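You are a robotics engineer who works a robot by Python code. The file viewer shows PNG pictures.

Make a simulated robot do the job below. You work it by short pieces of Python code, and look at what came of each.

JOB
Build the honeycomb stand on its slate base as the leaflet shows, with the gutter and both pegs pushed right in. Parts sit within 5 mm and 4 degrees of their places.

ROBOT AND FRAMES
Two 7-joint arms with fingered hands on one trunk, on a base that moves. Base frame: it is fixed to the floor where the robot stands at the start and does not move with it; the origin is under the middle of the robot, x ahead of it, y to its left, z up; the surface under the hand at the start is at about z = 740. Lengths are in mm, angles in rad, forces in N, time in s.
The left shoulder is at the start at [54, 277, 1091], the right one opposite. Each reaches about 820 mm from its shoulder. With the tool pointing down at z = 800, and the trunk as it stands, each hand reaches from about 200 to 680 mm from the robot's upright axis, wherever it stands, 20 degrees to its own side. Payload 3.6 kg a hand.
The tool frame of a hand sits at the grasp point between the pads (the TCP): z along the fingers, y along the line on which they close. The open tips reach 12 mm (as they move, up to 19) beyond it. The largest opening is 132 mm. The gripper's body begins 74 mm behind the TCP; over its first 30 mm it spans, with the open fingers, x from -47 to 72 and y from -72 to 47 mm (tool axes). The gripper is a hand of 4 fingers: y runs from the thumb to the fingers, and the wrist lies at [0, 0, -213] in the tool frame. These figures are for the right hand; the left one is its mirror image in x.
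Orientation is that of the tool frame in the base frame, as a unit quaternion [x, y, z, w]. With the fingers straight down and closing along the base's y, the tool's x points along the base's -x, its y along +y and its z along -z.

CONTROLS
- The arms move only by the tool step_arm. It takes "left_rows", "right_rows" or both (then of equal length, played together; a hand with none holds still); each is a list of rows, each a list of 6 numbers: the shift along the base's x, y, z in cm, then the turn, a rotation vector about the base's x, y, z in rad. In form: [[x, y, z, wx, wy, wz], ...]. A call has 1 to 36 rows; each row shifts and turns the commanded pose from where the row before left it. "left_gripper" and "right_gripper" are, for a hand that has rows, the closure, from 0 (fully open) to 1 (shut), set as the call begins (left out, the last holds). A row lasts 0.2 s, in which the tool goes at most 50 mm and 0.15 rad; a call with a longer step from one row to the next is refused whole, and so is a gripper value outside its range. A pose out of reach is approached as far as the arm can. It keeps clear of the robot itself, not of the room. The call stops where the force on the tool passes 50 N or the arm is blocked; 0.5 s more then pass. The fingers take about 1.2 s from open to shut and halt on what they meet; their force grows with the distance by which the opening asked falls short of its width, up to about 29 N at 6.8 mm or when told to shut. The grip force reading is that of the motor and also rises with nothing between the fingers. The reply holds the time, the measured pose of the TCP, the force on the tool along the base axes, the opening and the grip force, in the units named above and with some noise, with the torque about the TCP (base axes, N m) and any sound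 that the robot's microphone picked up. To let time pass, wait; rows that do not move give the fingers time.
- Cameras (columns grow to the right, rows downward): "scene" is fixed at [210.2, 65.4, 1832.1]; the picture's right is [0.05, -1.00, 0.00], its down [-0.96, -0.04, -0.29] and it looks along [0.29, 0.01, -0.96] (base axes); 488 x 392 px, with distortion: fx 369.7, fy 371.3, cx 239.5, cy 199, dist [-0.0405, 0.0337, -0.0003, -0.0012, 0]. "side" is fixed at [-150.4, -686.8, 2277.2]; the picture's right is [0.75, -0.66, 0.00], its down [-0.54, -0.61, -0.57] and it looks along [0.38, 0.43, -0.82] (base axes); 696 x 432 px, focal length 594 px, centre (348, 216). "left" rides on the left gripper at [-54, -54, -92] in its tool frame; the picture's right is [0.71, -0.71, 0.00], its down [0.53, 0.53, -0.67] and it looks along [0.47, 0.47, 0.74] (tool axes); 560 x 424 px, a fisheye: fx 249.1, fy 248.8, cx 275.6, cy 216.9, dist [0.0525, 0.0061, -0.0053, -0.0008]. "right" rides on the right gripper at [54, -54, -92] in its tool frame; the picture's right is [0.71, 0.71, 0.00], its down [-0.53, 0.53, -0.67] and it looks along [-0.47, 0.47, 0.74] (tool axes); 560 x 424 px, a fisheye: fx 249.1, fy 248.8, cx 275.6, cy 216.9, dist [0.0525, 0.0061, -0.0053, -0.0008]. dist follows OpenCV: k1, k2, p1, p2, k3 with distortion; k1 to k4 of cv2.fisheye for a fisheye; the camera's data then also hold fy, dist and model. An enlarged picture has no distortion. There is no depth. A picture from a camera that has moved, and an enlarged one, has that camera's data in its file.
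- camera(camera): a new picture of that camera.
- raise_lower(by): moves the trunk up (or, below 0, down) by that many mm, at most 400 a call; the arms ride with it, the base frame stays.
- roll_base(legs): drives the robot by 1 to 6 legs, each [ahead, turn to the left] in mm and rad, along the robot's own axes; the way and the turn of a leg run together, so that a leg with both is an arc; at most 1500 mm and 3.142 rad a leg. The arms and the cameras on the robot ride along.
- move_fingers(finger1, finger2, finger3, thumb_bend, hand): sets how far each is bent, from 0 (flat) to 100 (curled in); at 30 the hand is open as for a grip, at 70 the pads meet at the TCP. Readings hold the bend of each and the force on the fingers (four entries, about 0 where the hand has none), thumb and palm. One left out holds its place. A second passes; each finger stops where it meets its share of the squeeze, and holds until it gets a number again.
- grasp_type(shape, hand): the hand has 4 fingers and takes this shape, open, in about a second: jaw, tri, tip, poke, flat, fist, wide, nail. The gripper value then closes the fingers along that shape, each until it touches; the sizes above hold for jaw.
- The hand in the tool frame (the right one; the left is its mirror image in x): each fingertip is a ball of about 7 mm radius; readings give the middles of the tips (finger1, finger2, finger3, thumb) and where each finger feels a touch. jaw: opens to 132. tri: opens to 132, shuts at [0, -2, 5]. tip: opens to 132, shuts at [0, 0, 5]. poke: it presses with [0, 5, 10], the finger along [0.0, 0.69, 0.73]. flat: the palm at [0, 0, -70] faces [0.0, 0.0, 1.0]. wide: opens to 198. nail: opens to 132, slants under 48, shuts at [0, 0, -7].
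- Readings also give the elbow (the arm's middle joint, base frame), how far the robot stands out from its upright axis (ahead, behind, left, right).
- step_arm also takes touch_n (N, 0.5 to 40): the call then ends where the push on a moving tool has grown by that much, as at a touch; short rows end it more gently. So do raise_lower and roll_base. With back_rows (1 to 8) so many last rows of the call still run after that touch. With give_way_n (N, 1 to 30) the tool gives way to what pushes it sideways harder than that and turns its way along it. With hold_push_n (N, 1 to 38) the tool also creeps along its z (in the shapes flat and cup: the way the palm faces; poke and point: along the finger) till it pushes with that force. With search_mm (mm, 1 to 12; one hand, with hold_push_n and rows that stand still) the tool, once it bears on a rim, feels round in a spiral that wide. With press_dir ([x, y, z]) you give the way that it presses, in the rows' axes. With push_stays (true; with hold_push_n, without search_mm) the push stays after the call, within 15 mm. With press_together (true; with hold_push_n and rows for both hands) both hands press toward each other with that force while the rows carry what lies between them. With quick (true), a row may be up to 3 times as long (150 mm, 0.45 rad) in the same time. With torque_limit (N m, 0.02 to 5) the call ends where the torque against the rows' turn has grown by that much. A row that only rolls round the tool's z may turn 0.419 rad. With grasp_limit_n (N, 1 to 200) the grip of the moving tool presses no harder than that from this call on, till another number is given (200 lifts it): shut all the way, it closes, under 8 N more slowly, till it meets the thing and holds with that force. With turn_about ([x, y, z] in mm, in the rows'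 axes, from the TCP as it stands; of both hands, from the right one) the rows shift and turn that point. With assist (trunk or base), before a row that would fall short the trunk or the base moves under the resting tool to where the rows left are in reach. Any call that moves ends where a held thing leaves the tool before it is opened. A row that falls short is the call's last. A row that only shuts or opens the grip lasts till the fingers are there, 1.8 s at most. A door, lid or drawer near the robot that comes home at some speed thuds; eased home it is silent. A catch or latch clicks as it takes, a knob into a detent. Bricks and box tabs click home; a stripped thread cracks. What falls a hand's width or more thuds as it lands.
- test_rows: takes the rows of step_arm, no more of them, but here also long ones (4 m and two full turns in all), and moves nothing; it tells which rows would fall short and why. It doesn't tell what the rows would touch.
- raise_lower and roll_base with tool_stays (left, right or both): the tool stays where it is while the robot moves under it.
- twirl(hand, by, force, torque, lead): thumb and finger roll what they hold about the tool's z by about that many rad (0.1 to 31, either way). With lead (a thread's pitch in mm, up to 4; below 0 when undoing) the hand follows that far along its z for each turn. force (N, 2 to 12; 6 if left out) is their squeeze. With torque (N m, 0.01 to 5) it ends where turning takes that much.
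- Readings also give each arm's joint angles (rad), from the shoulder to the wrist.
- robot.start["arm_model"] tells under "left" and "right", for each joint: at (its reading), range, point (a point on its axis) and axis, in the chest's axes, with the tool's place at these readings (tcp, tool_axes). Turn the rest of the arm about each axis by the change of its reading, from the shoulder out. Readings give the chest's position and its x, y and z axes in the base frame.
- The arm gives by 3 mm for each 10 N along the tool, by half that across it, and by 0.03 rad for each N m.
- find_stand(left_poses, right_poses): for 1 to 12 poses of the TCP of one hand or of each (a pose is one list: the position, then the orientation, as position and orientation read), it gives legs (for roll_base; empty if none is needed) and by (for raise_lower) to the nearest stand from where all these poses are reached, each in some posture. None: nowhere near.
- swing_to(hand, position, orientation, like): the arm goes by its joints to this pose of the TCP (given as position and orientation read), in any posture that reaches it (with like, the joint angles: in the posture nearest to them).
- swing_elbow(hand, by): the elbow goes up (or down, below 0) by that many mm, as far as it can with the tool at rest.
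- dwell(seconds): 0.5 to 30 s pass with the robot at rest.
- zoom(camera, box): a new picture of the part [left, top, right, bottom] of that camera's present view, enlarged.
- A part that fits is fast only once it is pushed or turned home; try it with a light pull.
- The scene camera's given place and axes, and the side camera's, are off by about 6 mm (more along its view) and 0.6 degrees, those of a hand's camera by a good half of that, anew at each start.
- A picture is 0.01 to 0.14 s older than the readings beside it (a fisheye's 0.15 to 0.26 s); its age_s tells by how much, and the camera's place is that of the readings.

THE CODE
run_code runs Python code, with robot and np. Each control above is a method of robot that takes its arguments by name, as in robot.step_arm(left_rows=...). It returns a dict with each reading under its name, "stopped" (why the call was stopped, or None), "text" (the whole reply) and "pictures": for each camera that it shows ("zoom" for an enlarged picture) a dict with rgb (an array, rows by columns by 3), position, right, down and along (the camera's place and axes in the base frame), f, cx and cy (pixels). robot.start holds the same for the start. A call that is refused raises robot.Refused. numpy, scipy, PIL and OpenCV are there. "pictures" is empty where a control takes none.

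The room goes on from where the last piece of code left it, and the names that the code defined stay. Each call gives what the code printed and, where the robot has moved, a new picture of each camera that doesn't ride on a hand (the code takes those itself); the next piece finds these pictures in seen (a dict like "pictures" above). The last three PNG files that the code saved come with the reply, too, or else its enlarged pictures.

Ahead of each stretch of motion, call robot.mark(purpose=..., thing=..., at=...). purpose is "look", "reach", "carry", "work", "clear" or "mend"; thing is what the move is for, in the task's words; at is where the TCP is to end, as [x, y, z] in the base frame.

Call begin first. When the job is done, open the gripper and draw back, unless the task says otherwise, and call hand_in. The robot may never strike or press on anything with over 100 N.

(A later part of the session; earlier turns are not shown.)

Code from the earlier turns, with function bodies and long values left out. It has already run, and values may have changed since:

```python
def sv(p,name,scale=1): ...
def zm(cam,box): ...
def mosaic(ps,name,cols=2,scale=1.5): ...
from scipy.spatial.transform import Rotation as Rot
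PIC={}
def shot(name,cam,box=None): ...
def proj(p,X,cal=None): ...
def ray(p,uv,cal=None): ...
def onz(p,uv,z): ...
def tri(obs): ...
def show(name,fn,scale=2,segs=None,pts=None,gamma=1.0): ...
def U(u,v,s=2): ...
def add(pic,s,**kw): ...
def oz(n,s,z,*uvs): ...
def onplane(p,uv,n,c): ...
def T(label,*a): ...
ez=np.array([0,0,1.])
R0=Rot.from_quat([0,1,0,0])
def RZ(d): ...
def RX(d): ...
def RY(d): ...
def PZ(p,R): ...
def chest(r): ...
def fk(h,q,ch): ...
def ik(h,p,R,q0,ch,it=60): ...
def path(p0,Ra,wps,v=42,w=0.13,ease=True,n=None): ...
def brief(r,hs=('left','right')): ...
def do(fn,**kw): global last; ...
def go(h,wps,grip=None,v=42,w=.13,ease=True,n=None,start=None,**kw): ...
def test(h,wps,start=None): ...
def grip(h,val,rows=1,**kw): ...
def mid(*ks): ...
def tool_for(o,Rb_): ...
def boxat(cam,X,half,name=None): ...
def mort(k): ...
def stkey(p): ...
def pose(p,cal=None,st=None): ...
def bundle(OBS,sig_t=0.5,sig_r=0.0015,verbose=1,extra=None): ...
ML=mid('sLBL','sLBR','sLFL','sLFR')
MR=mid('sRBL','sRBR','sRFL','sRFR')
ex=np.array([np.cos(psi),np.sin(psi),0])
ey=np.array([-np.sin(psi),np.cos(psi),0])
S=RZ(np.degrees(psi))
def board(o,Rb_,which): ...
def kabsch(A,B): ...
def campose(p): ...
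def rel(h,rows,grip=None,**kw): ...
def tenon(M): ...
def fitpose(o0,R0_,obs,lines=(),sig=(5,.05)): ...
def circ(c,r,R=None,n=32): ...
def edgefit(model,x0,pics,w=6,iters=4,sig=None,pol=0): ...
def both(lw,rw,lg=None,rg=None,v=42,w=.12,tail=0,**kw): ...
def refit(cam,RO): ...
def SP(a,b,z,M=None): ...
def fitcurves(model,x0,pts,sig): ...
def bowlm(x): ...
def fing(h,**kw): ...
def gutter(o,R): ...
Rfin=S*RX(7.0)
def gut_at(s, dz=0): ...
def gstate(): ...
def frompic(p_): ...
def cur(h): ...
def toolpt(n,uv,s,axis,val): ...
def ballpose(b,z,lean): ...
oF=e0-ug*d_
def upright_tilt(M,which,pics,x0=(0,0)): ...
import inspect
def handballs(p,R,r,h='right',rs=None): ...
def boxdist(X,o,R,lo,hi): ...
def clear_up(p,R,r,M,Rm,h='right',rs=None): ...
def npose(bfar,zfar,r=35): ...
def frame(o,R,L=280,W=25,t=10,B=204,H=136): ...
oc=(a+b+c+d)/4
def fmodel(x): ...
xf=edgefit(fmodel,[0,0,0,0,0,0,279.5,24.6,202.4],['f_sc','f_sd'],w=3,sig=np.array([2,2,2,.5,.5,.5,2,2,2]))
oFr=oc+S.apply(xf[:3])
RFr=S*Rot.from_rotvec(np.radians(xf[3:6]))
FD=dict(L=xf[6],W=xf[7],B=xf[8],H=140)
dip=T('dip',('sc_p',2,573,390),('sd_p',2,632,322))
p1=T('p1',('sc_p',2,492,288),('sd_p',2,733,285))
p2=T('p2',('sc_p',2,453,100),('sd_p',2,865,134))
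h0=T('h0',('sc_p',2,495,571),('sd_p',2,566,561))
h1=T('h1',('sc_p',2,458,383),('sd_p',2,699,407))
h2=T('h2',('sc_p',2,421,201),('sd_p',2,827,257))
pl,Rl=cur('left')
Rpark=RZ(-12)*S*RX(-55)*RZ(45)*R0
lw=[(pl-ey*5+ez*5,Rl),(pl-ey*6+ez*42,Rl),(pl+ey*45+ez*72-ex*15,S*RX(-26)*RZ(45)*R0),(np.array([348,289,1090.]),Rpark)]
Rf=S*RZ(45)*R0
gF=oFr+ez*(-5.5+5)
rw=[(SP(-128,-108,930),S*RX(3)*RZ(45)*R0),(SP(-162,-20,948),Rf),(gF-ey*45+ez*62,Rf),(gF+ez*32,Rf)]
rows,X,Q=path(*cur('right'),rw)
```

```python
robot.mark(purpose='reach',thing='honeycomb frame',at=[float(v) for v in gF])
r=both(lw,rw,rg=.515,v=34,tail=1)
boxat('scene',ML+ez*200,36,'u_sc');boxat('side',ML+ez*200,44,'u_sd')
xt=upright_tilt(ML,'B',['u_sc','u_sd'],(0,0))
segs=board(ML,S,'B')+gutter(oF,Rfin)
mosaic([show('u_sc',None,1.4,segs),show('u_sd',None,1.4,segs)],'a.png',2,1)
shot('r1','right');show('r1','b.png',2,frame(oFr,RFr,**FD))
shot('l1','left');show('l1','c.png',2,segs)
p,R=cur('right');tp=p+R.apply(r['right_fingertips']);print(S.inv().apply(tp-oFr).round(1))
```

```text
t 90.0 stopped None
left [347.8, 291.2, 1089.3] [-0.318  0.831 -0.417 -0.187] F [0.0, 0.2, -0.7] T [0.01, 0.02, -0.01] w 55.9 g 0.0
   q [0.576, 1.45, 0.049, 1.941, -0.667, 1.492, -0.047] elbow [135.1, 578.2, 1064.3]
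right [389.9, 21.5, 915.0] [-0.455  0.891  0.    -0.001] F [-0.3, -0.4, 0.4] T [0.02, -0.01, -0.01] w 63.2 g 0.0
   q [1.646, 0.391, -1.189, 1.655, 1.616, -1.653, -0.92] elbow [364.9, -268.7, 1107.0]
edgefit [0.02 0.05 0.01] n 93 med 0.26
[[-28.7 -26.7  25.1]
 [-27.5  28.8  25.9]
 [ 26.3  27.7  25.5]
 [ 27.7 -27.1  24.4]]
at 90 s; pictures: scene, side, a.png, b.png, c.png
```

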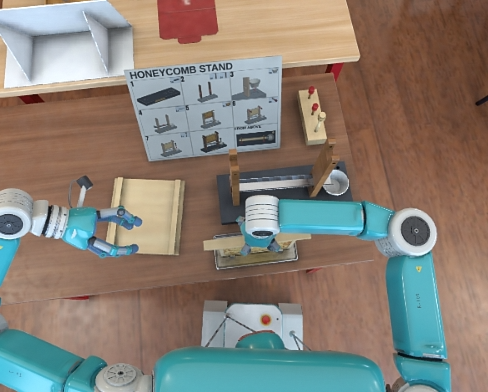

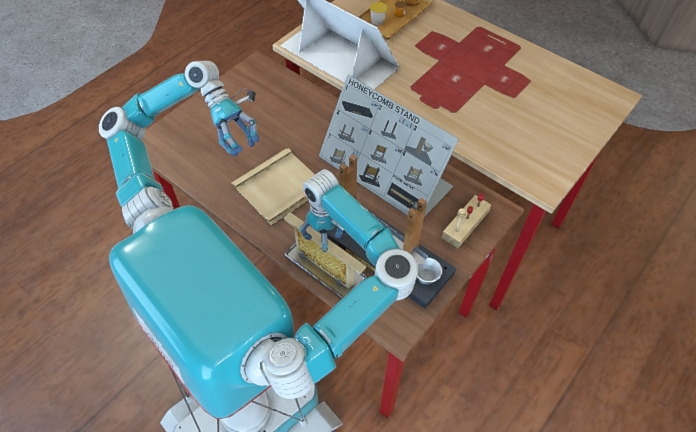

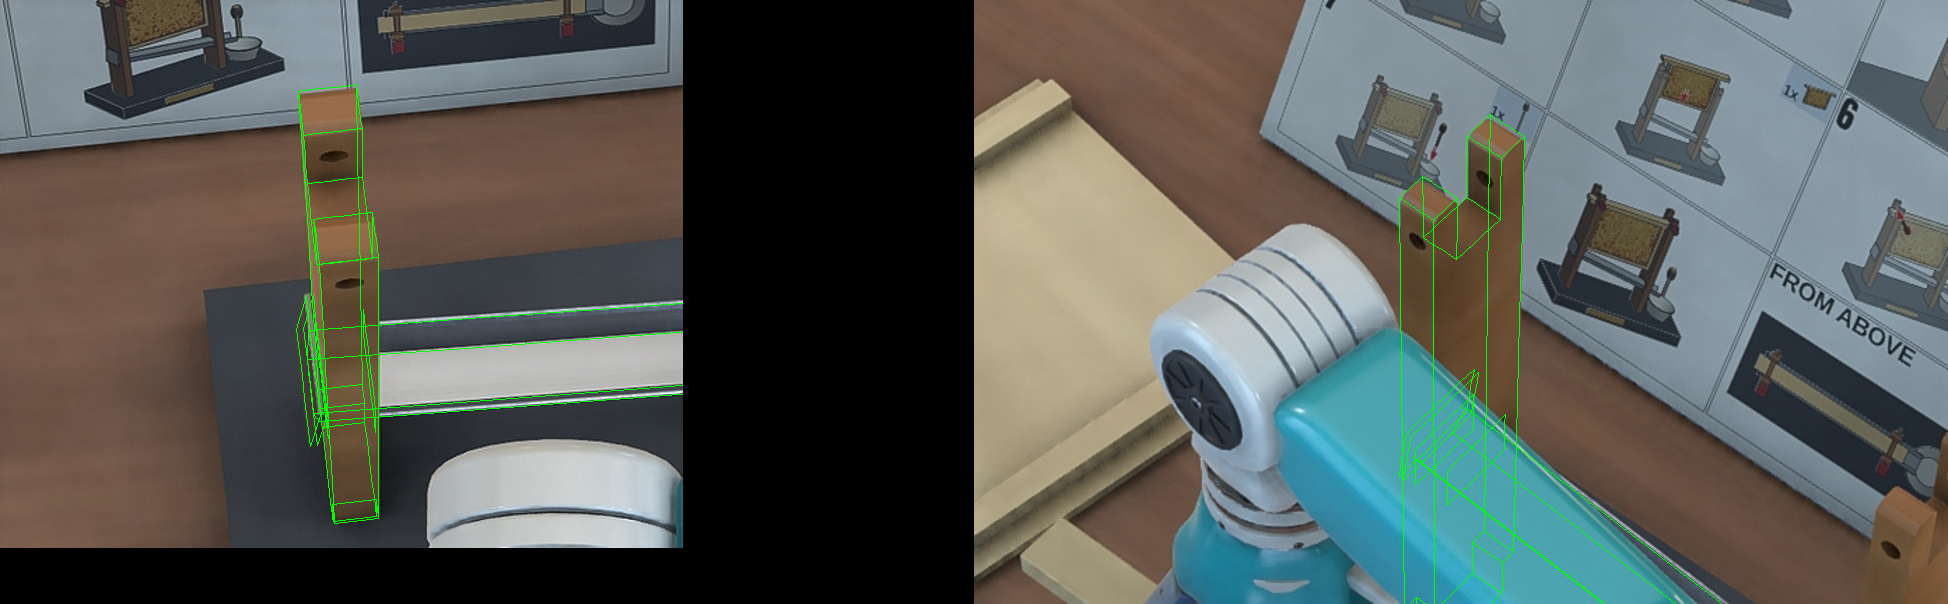

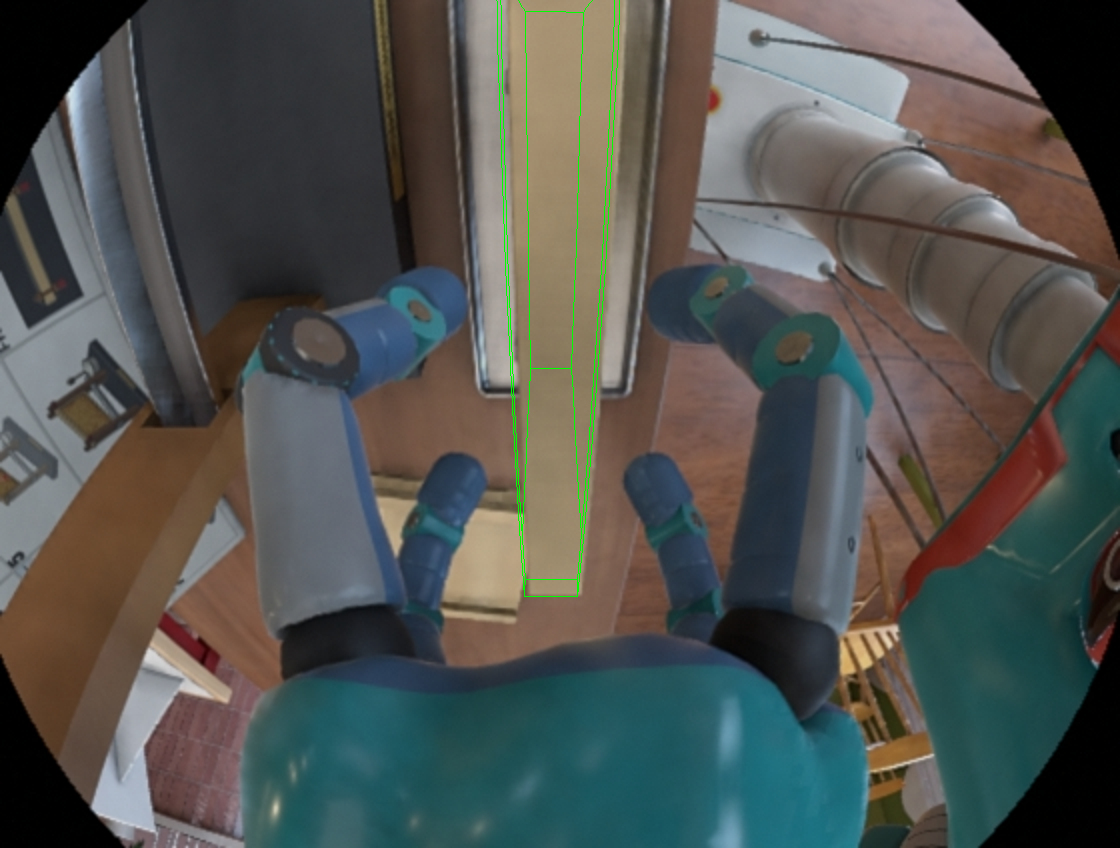

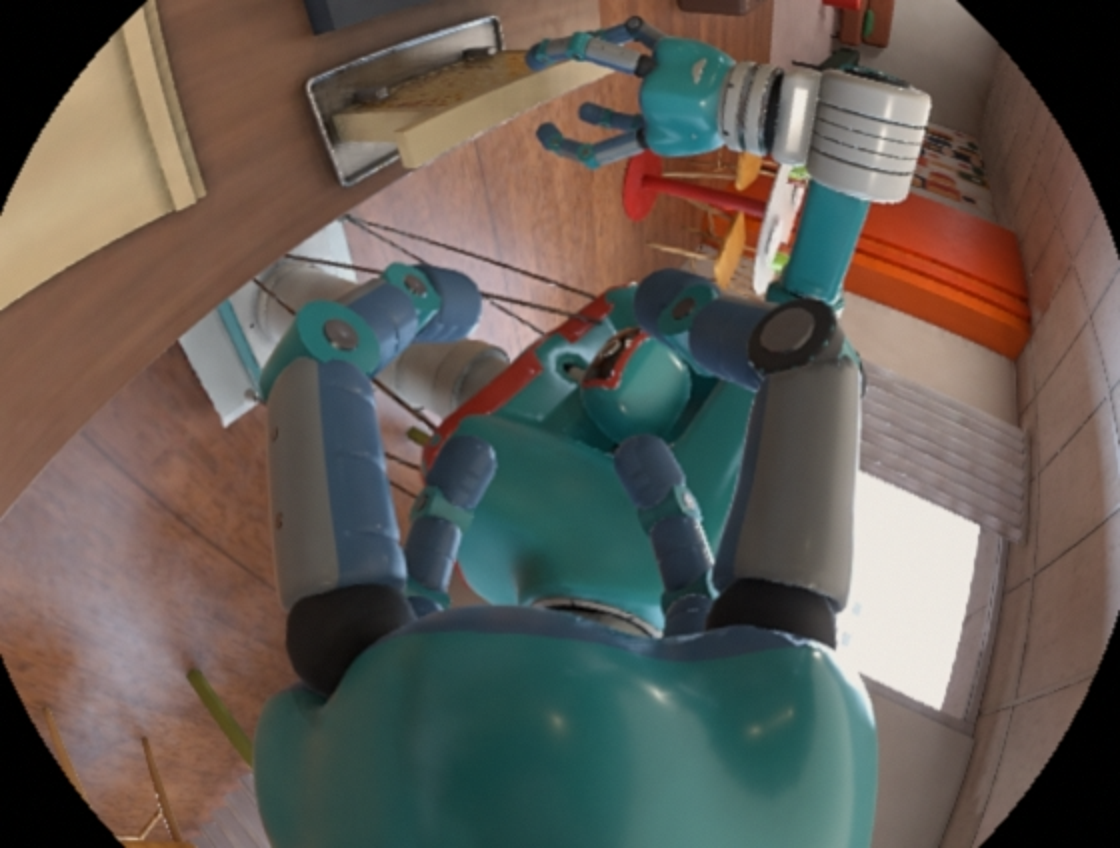

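```python
r=go('right',[(gF,Rf)],v=16)
p,R=cur('right');tp=p+R.apply(r['right_fingertips']);print(S.inv().apply(tp-oFr).round(1))
shot('r1','right');show('r1','b.png',2,frame(oFr,RFr,**FD))
boxat('side',gF,25,'g_sd');show('g_sd','a.png',2,frame(oFr,RFr,**FD),tp)
```

```text
t 91.3 stopped None
right [391.5, 20.4, 884.8] [-0.45   0.893  0.     0.001] F [0.3, 0.1, 0.9] T [0.01, 0.01, -0.01] w 63.2 g 0.0
   q [1.595, 0.38, -1.23, 1.665, 1.553, -1.611, -0.911] elbow [369.4, -268.6, 1084.9]
[[-26.6 -27.2  -7. ]
 [-24.9  28.3  -6.3]
 [ 28.9  26.8  -6.3]
 [ 29.9 -28.   -7.4]]
at 91 s; pictures: scene, side, b.png, a.png
```

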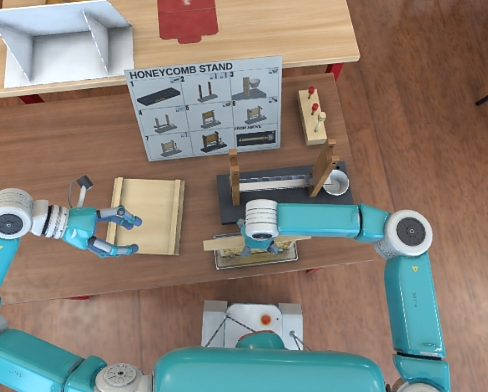

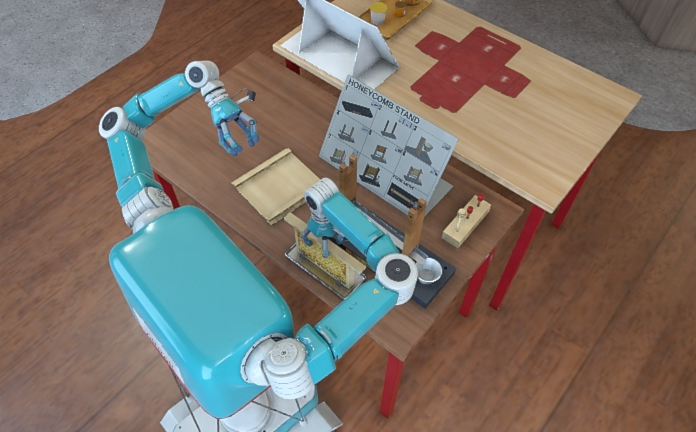

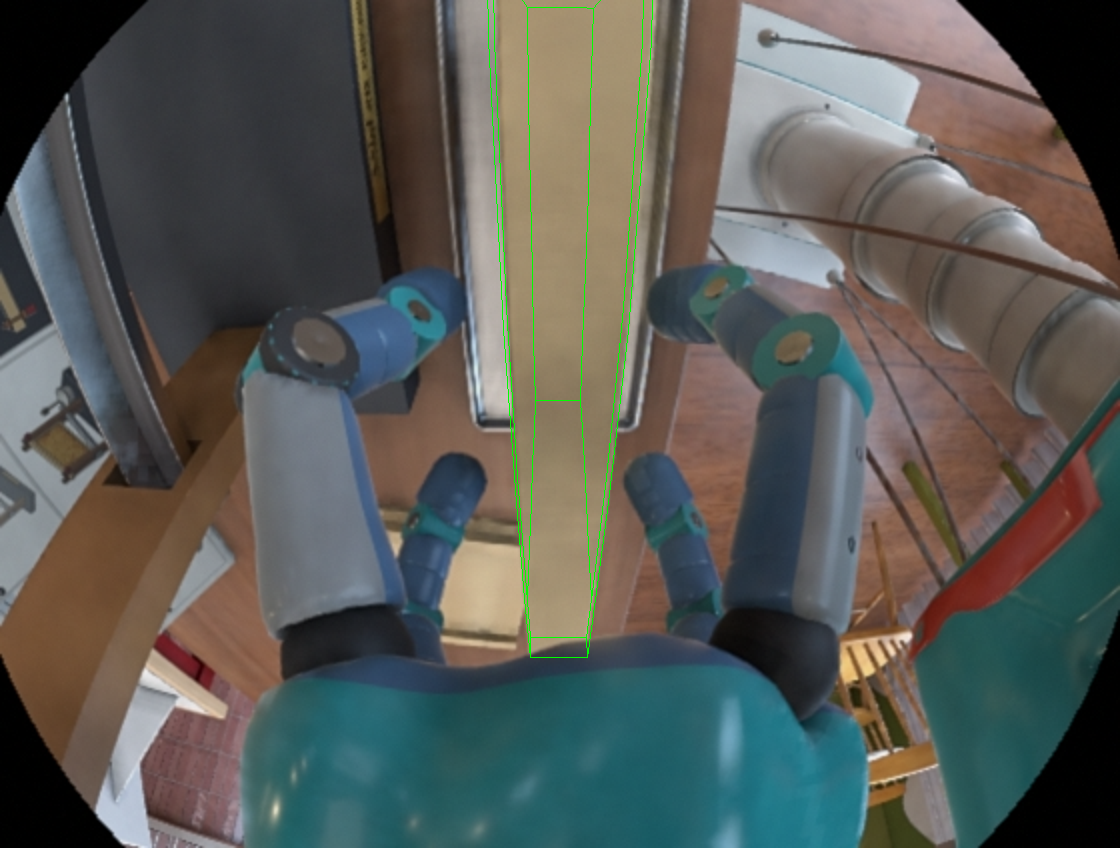

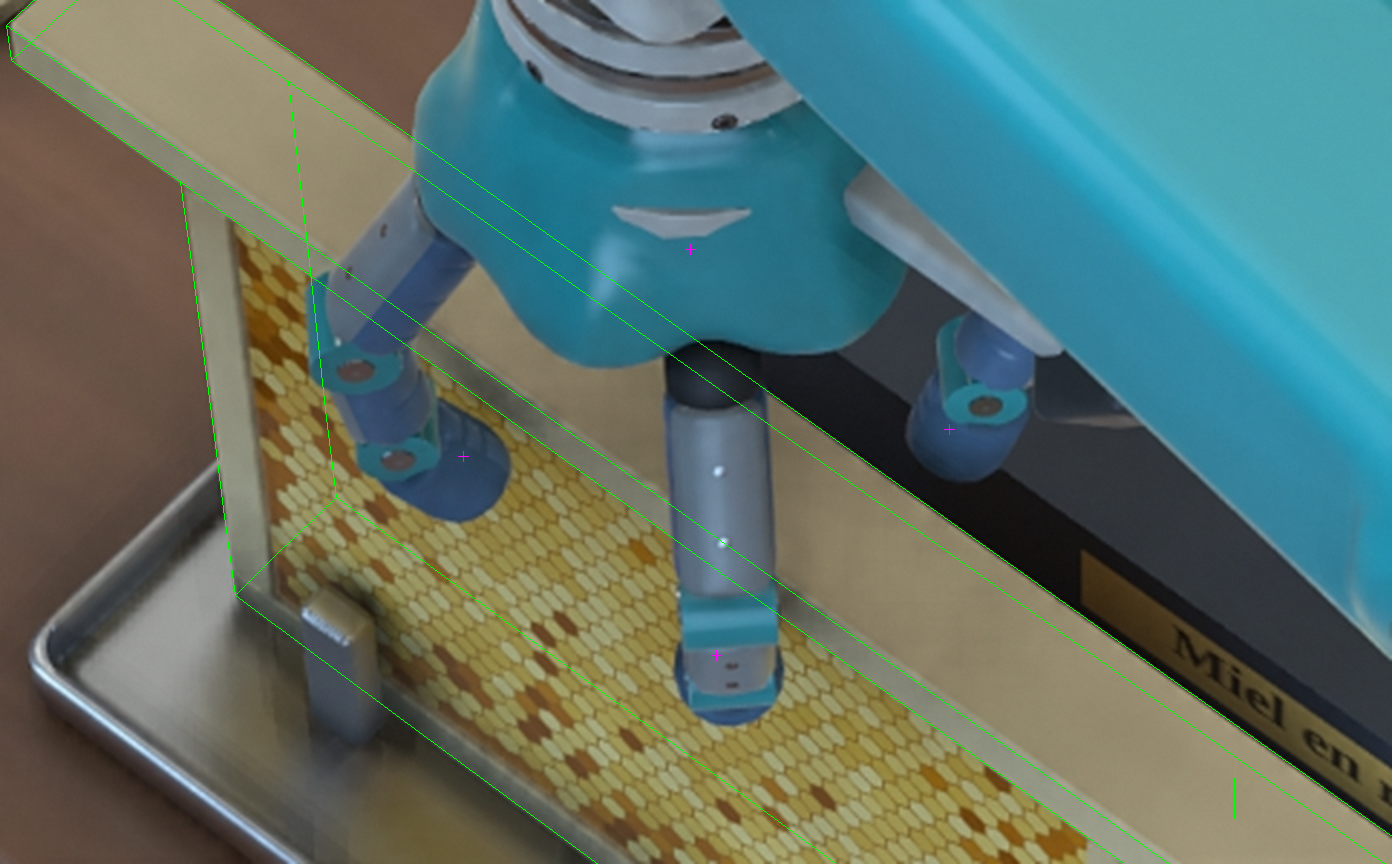

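```python
r=rel('right',[np.r_[-ex*2.0+ez*1.0,0,0,.006]]+[[0,0,0]]*6,grip=1.0,grasp_limit_n=22)
p,R=cur('right');tp=p+R.apply(r['right_fingertips']);print(S.inv().apply(tp-oFr).round(1),r['right_finger forces'],r.get('right_touch'))
shot('r1','right');show('r1','b.png',2,frame(oFr,RFr,**FD))
boxat('side',gF,45,'g_sd');show('g_sd','a.png',2,frame(oFr,RFr,**FD),tp)
```

```text
t 93.6 stopped None
right [389.1, 19.0, 882.3] [-0.455  0.891 -0.001  0.   ] F [-0.3, 0.3, 0.7] T [-0.05, -0.03, -0.02] w 34.6 g 21.7
   q [1.593, 0.382, -1.229, 1.672, 1.557, -1.613, -0.916] elbow [366.5, -269.1, 1085.1]
[[-15.9 -17.9  -5.4]
 [-16.9  15.8  -6. ]
 [ 16.4  15.5  -5.1]
 [ 15.3 -16.3  -6.5]] [22.4, 21.0, 19.3, 0.0, 24.2, 0.1] [[22.2, -1.7, 4.4], [-3.0, 20.7, 5.0], [-19.9, 2.1, 4.2], [2.1, -19.9, 5.4]]
at 94 s; pictures: scene, side, b.png, a.png
```

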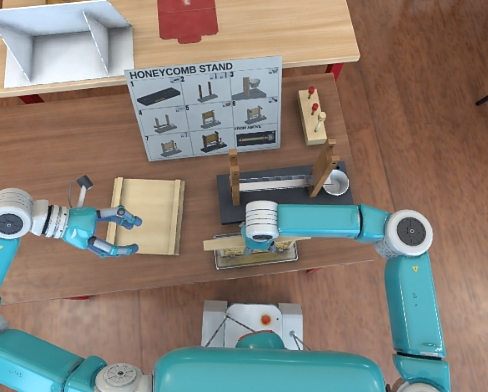

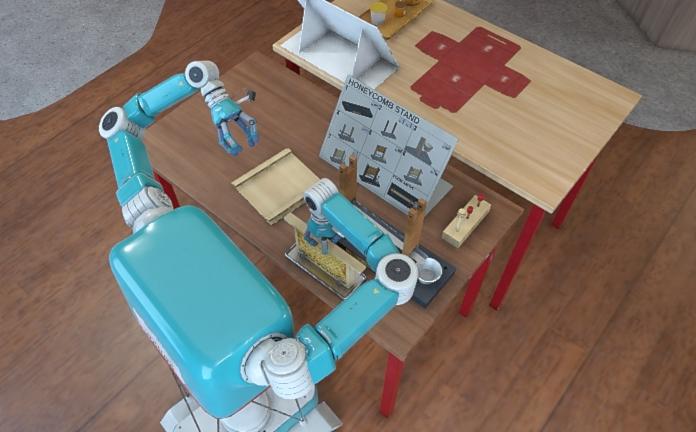

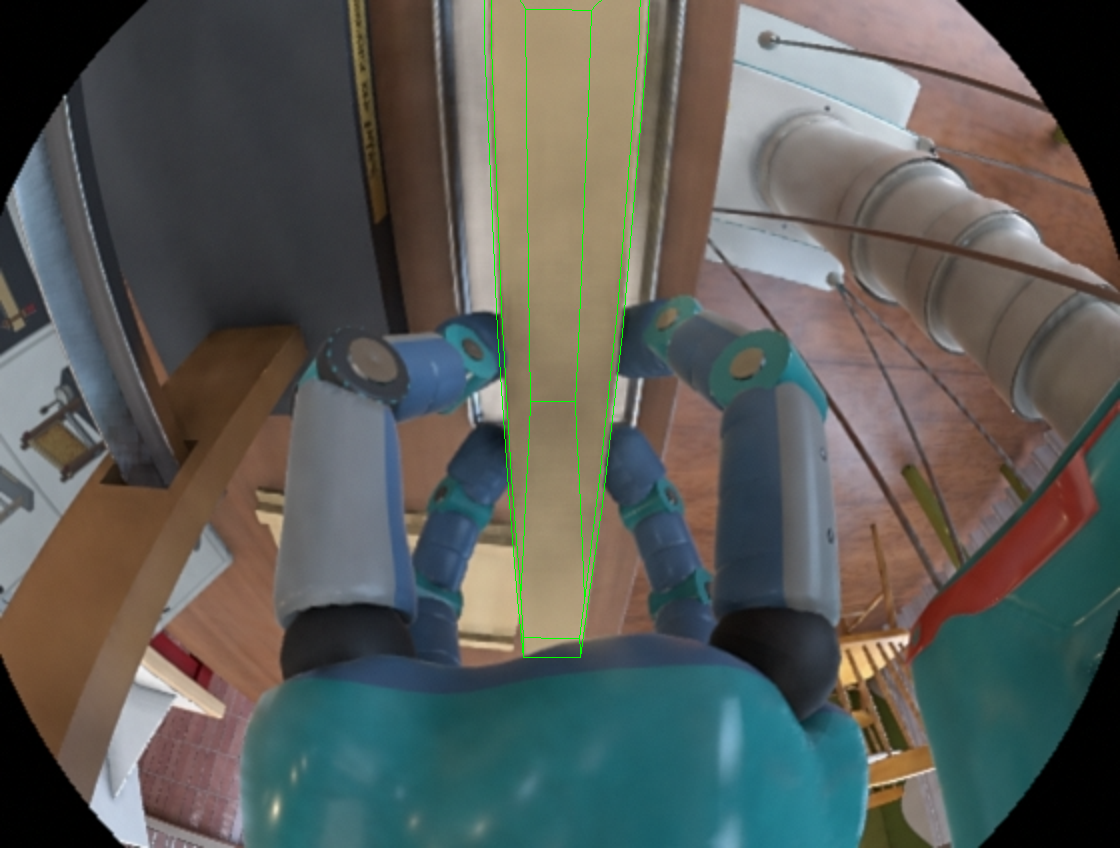

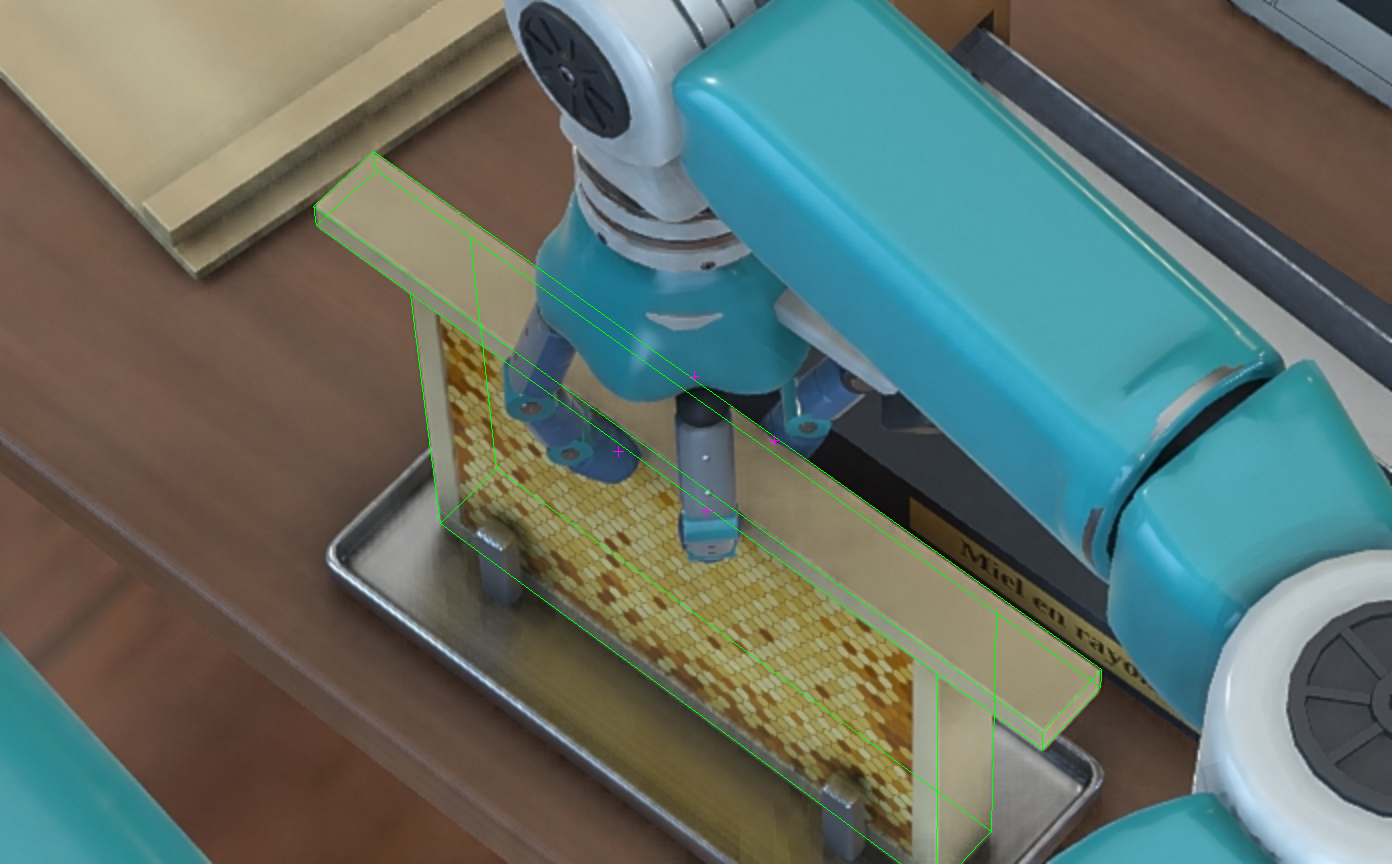

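```python
pg,Rg=cur('right');inR=Rg.inv()*RFr;inp=Rg.inv().apply(oFr-pg);print(inp)
shot('rb','right',[330,0,560,350]);shot('lb','left',[110,70,360,260])
show('rb','a.png',2);show('lb','b.png',2.4)
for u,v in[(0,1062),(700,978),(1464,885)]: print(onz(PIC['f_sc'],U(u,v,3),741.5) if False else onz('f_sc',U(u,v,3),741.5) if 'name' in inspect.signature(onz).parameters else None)
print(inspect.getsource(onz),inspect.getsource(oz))
```

```text
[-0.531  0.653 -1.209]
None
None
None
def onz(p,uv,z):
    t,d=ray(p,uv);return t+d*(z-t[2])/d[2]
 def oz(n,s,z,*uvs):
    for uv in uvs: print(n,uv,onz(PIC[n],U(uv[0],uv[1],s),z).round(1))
at 94 s; pictures: a.png, b.png
```

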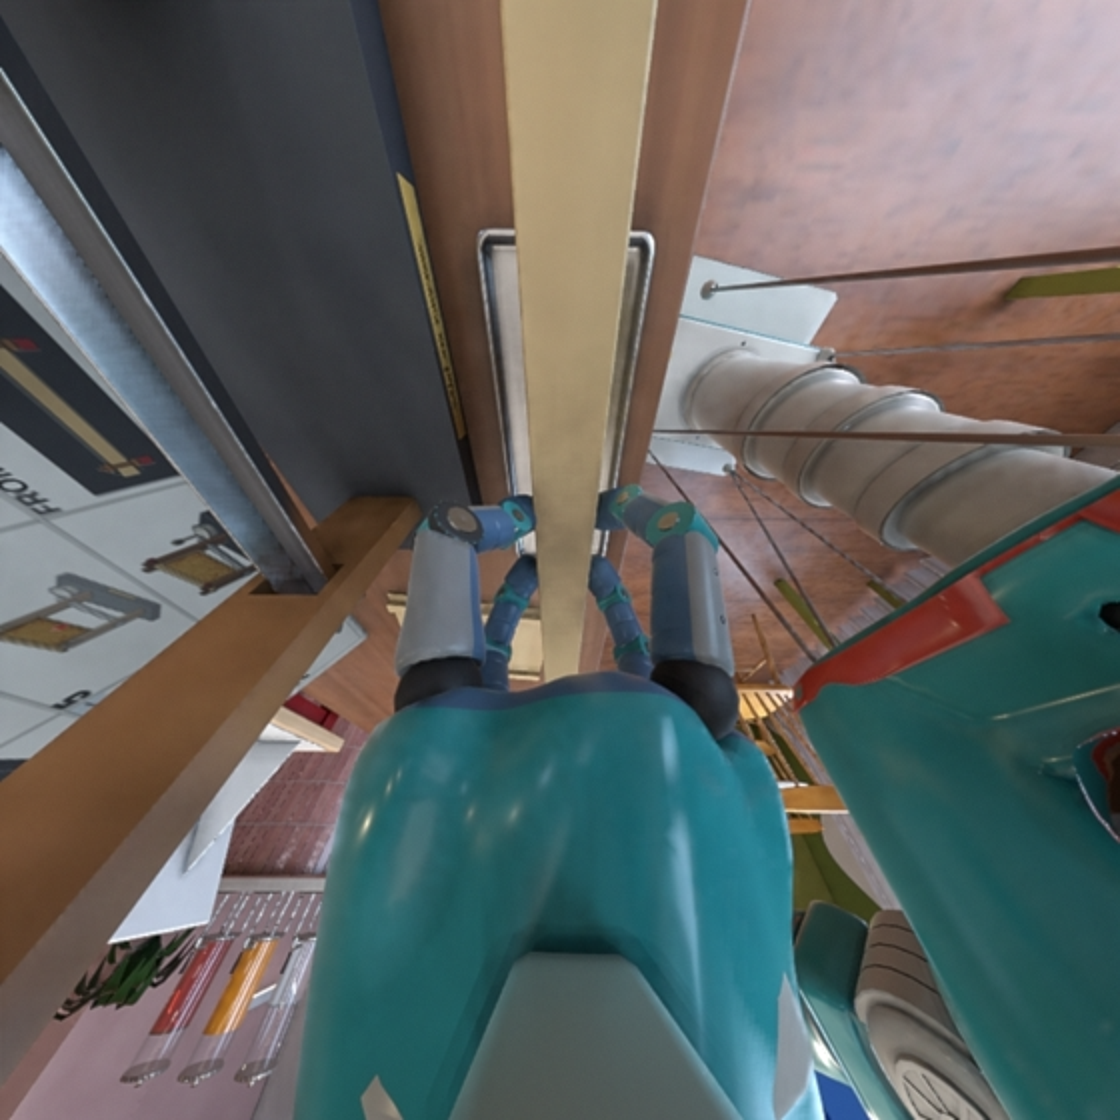

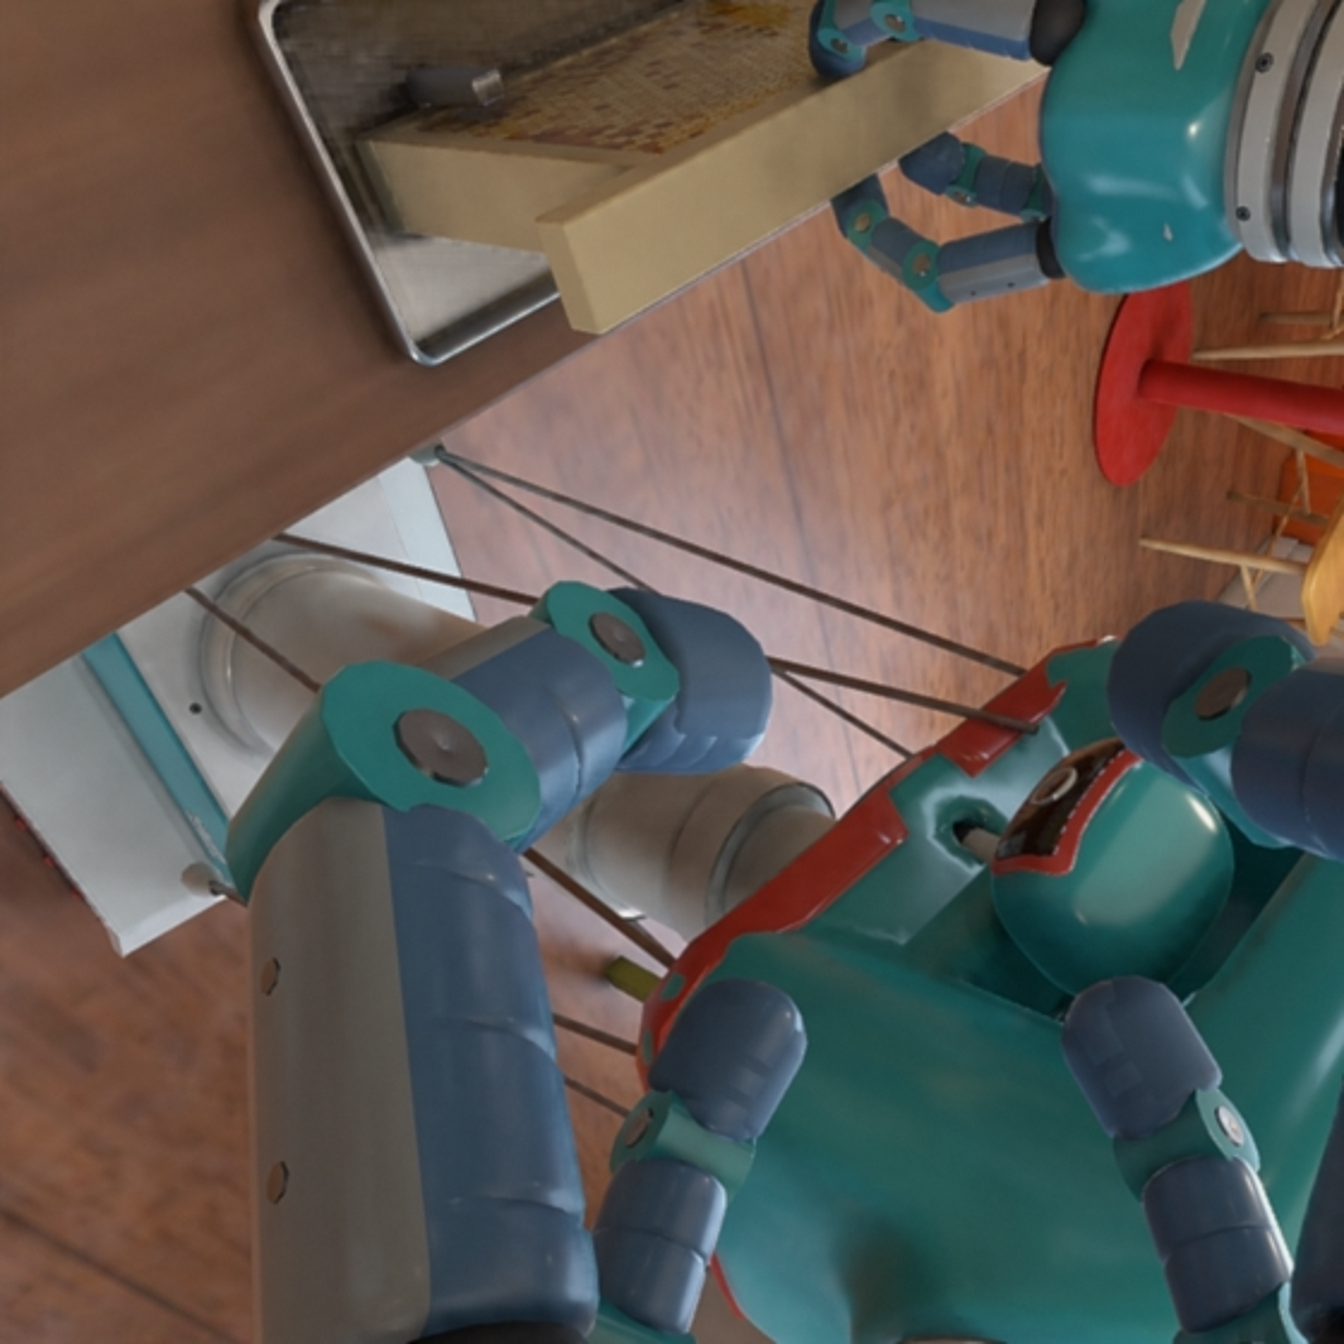

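```python
oz('f_sc',3,741.5,(0,1062),(700,978),(1464,885))
T('trim step top',('rb',2,1008,620),('lb',2.4,905,836))
T('trim step low',('rb',2,980,575),('lb',2.4,889,792))
T('trim step2',('rb',2,1080,514),('lb',2.4,937,748))
T('visor corner',('rb',2,1078,747),('lb',2.4,995,870))
def planeof(n,s,a,b):
    t,d1=ray(PIC[n],U(*a,s));t,d2=ray(PIC[n],U(*b,s));nn=np.cross(d1,d2);nn/=np.linalg.norm(nn);return nn,nn@t
def line2(P1,P2,zs):
    for z in zs:
        print(z,np.linalg.solve(np.array([P1[0],P2[0],[0,0,1]]),[P1[1],P2[1],z]).round(0))
print('mid stay');line2(planeof('rb',2,(660,432),(1118,440)),planeof('lb',2.4,(280,537),(1033,729)),[200,500,700,741,800,850])
print('right stay');line2(planeof('rb',2,(712,289),(1118,255)),planeof('lb',2.4,(440,455),(1020,672)),[200,500,700,741,800,850])
print('left stay');line2(planeof('rb',2,(652,455),(813,658)),planeof('lb',2.4,(190,590),(670,960)),[200,500,700,741,800,850])
```

```text
f_sc (0, 1062) [285.8 192.6 741.5]
f_sc (700, 978) [312.4  20.9 741.5]
f_sc (1464, 885) [ 342.1 -168.7  741.5]
trim step top [105.5  29.1 878. ] [0.6, 0.6]
trim step low [115.1  13.8 855.8] [1.9, 1.9]
trim step2 [115.5 -31.8 853.8] [1.6, 1.6]
visor corner [127.2  49.5 942.2] [2.2, 2.2]
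mid stay
200 [192. 128. 200.]
500 [157.  37. 500.]
700 [134. -23. 700.]
741 [129. -36. 741.]
800 [122. -53. 800.]
850 [117. -68. 850.]
right stay
200 [ 124. -160.  200.]
500 [ 117. -148.  500.]
700 [ 112. -140.  700.]
741 [ 111. -138.  741.]
800 [ 110. -136.  800.]
850 [ 108. -134.  850.]
left stay
200 [193. 111. 200.]
500 [149. 131. 500.]
700 [119. 145. 700.]
741 [113. 148. 741.]
800 [104. 152. 800.]
850 [ 97. 155. 850.]
at 94 s; pictures: none, as the robot has not moved
```

```python
HALF=np.linalg.norm(ML-MR)/2;Fend=SP(0,HALF,771.6+247.3+10)
robot.mark(purpose='carry',thing='honeycomb frame',at=[float(v) for v in tool_for(Fend,S)[0]])
pg,Rg=cur('right')
pre=tool_for(SP(-92,HALF,1076),S)
r=go('right',[(pg+ez*20,Rg),(pg+ez*58,Rg),(pg+ez*125+ex*20-ey*28,pre[1]),pre],v=28)
print(r['right_finger forces'],r.get('right_touch'))
def framenow():
    p,R=cur('right');return p+R.apply(inp),R*inR
o_,R_=framenow()
boxat('scene',o_-ez*50,62,'f_sc');boxat('side',o_-ez*50,70,'f_sd')
show('f_sc','a.png',3,frame(o_,R_,**FD));show('f_sd','b.png',2.6,frame(o_,R_,**FD))
shot('r1','right');show('r1','c.png',2,frame(o_,R_,**FD))
```

```text
t 96.8 stopped None
right [463.6, -43.6, 1074.8] [-0.455  0.891 -0.001  0.   ] F [-0.2, -0.2, -7.1] T [-0.01, -0.01, 0.01] w 34.1 g 22.0
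   q [1.967, 0.592, -1.216, 1.337, 1.925, -1.789, -1.292] elbow [340.9, -297.8, 1217.1]
[22.9, 22.2, 20.7, 0.1, 24.3, 0.0] [[22.0, -2.3, 3.6], [-2.5, 20.7, 5.7], [-20.1, 2.2, 4.1], [1.6, -20.3, 5.0]]
at 97 s; pictures: scene, side, a.png, b.png, c.png
```

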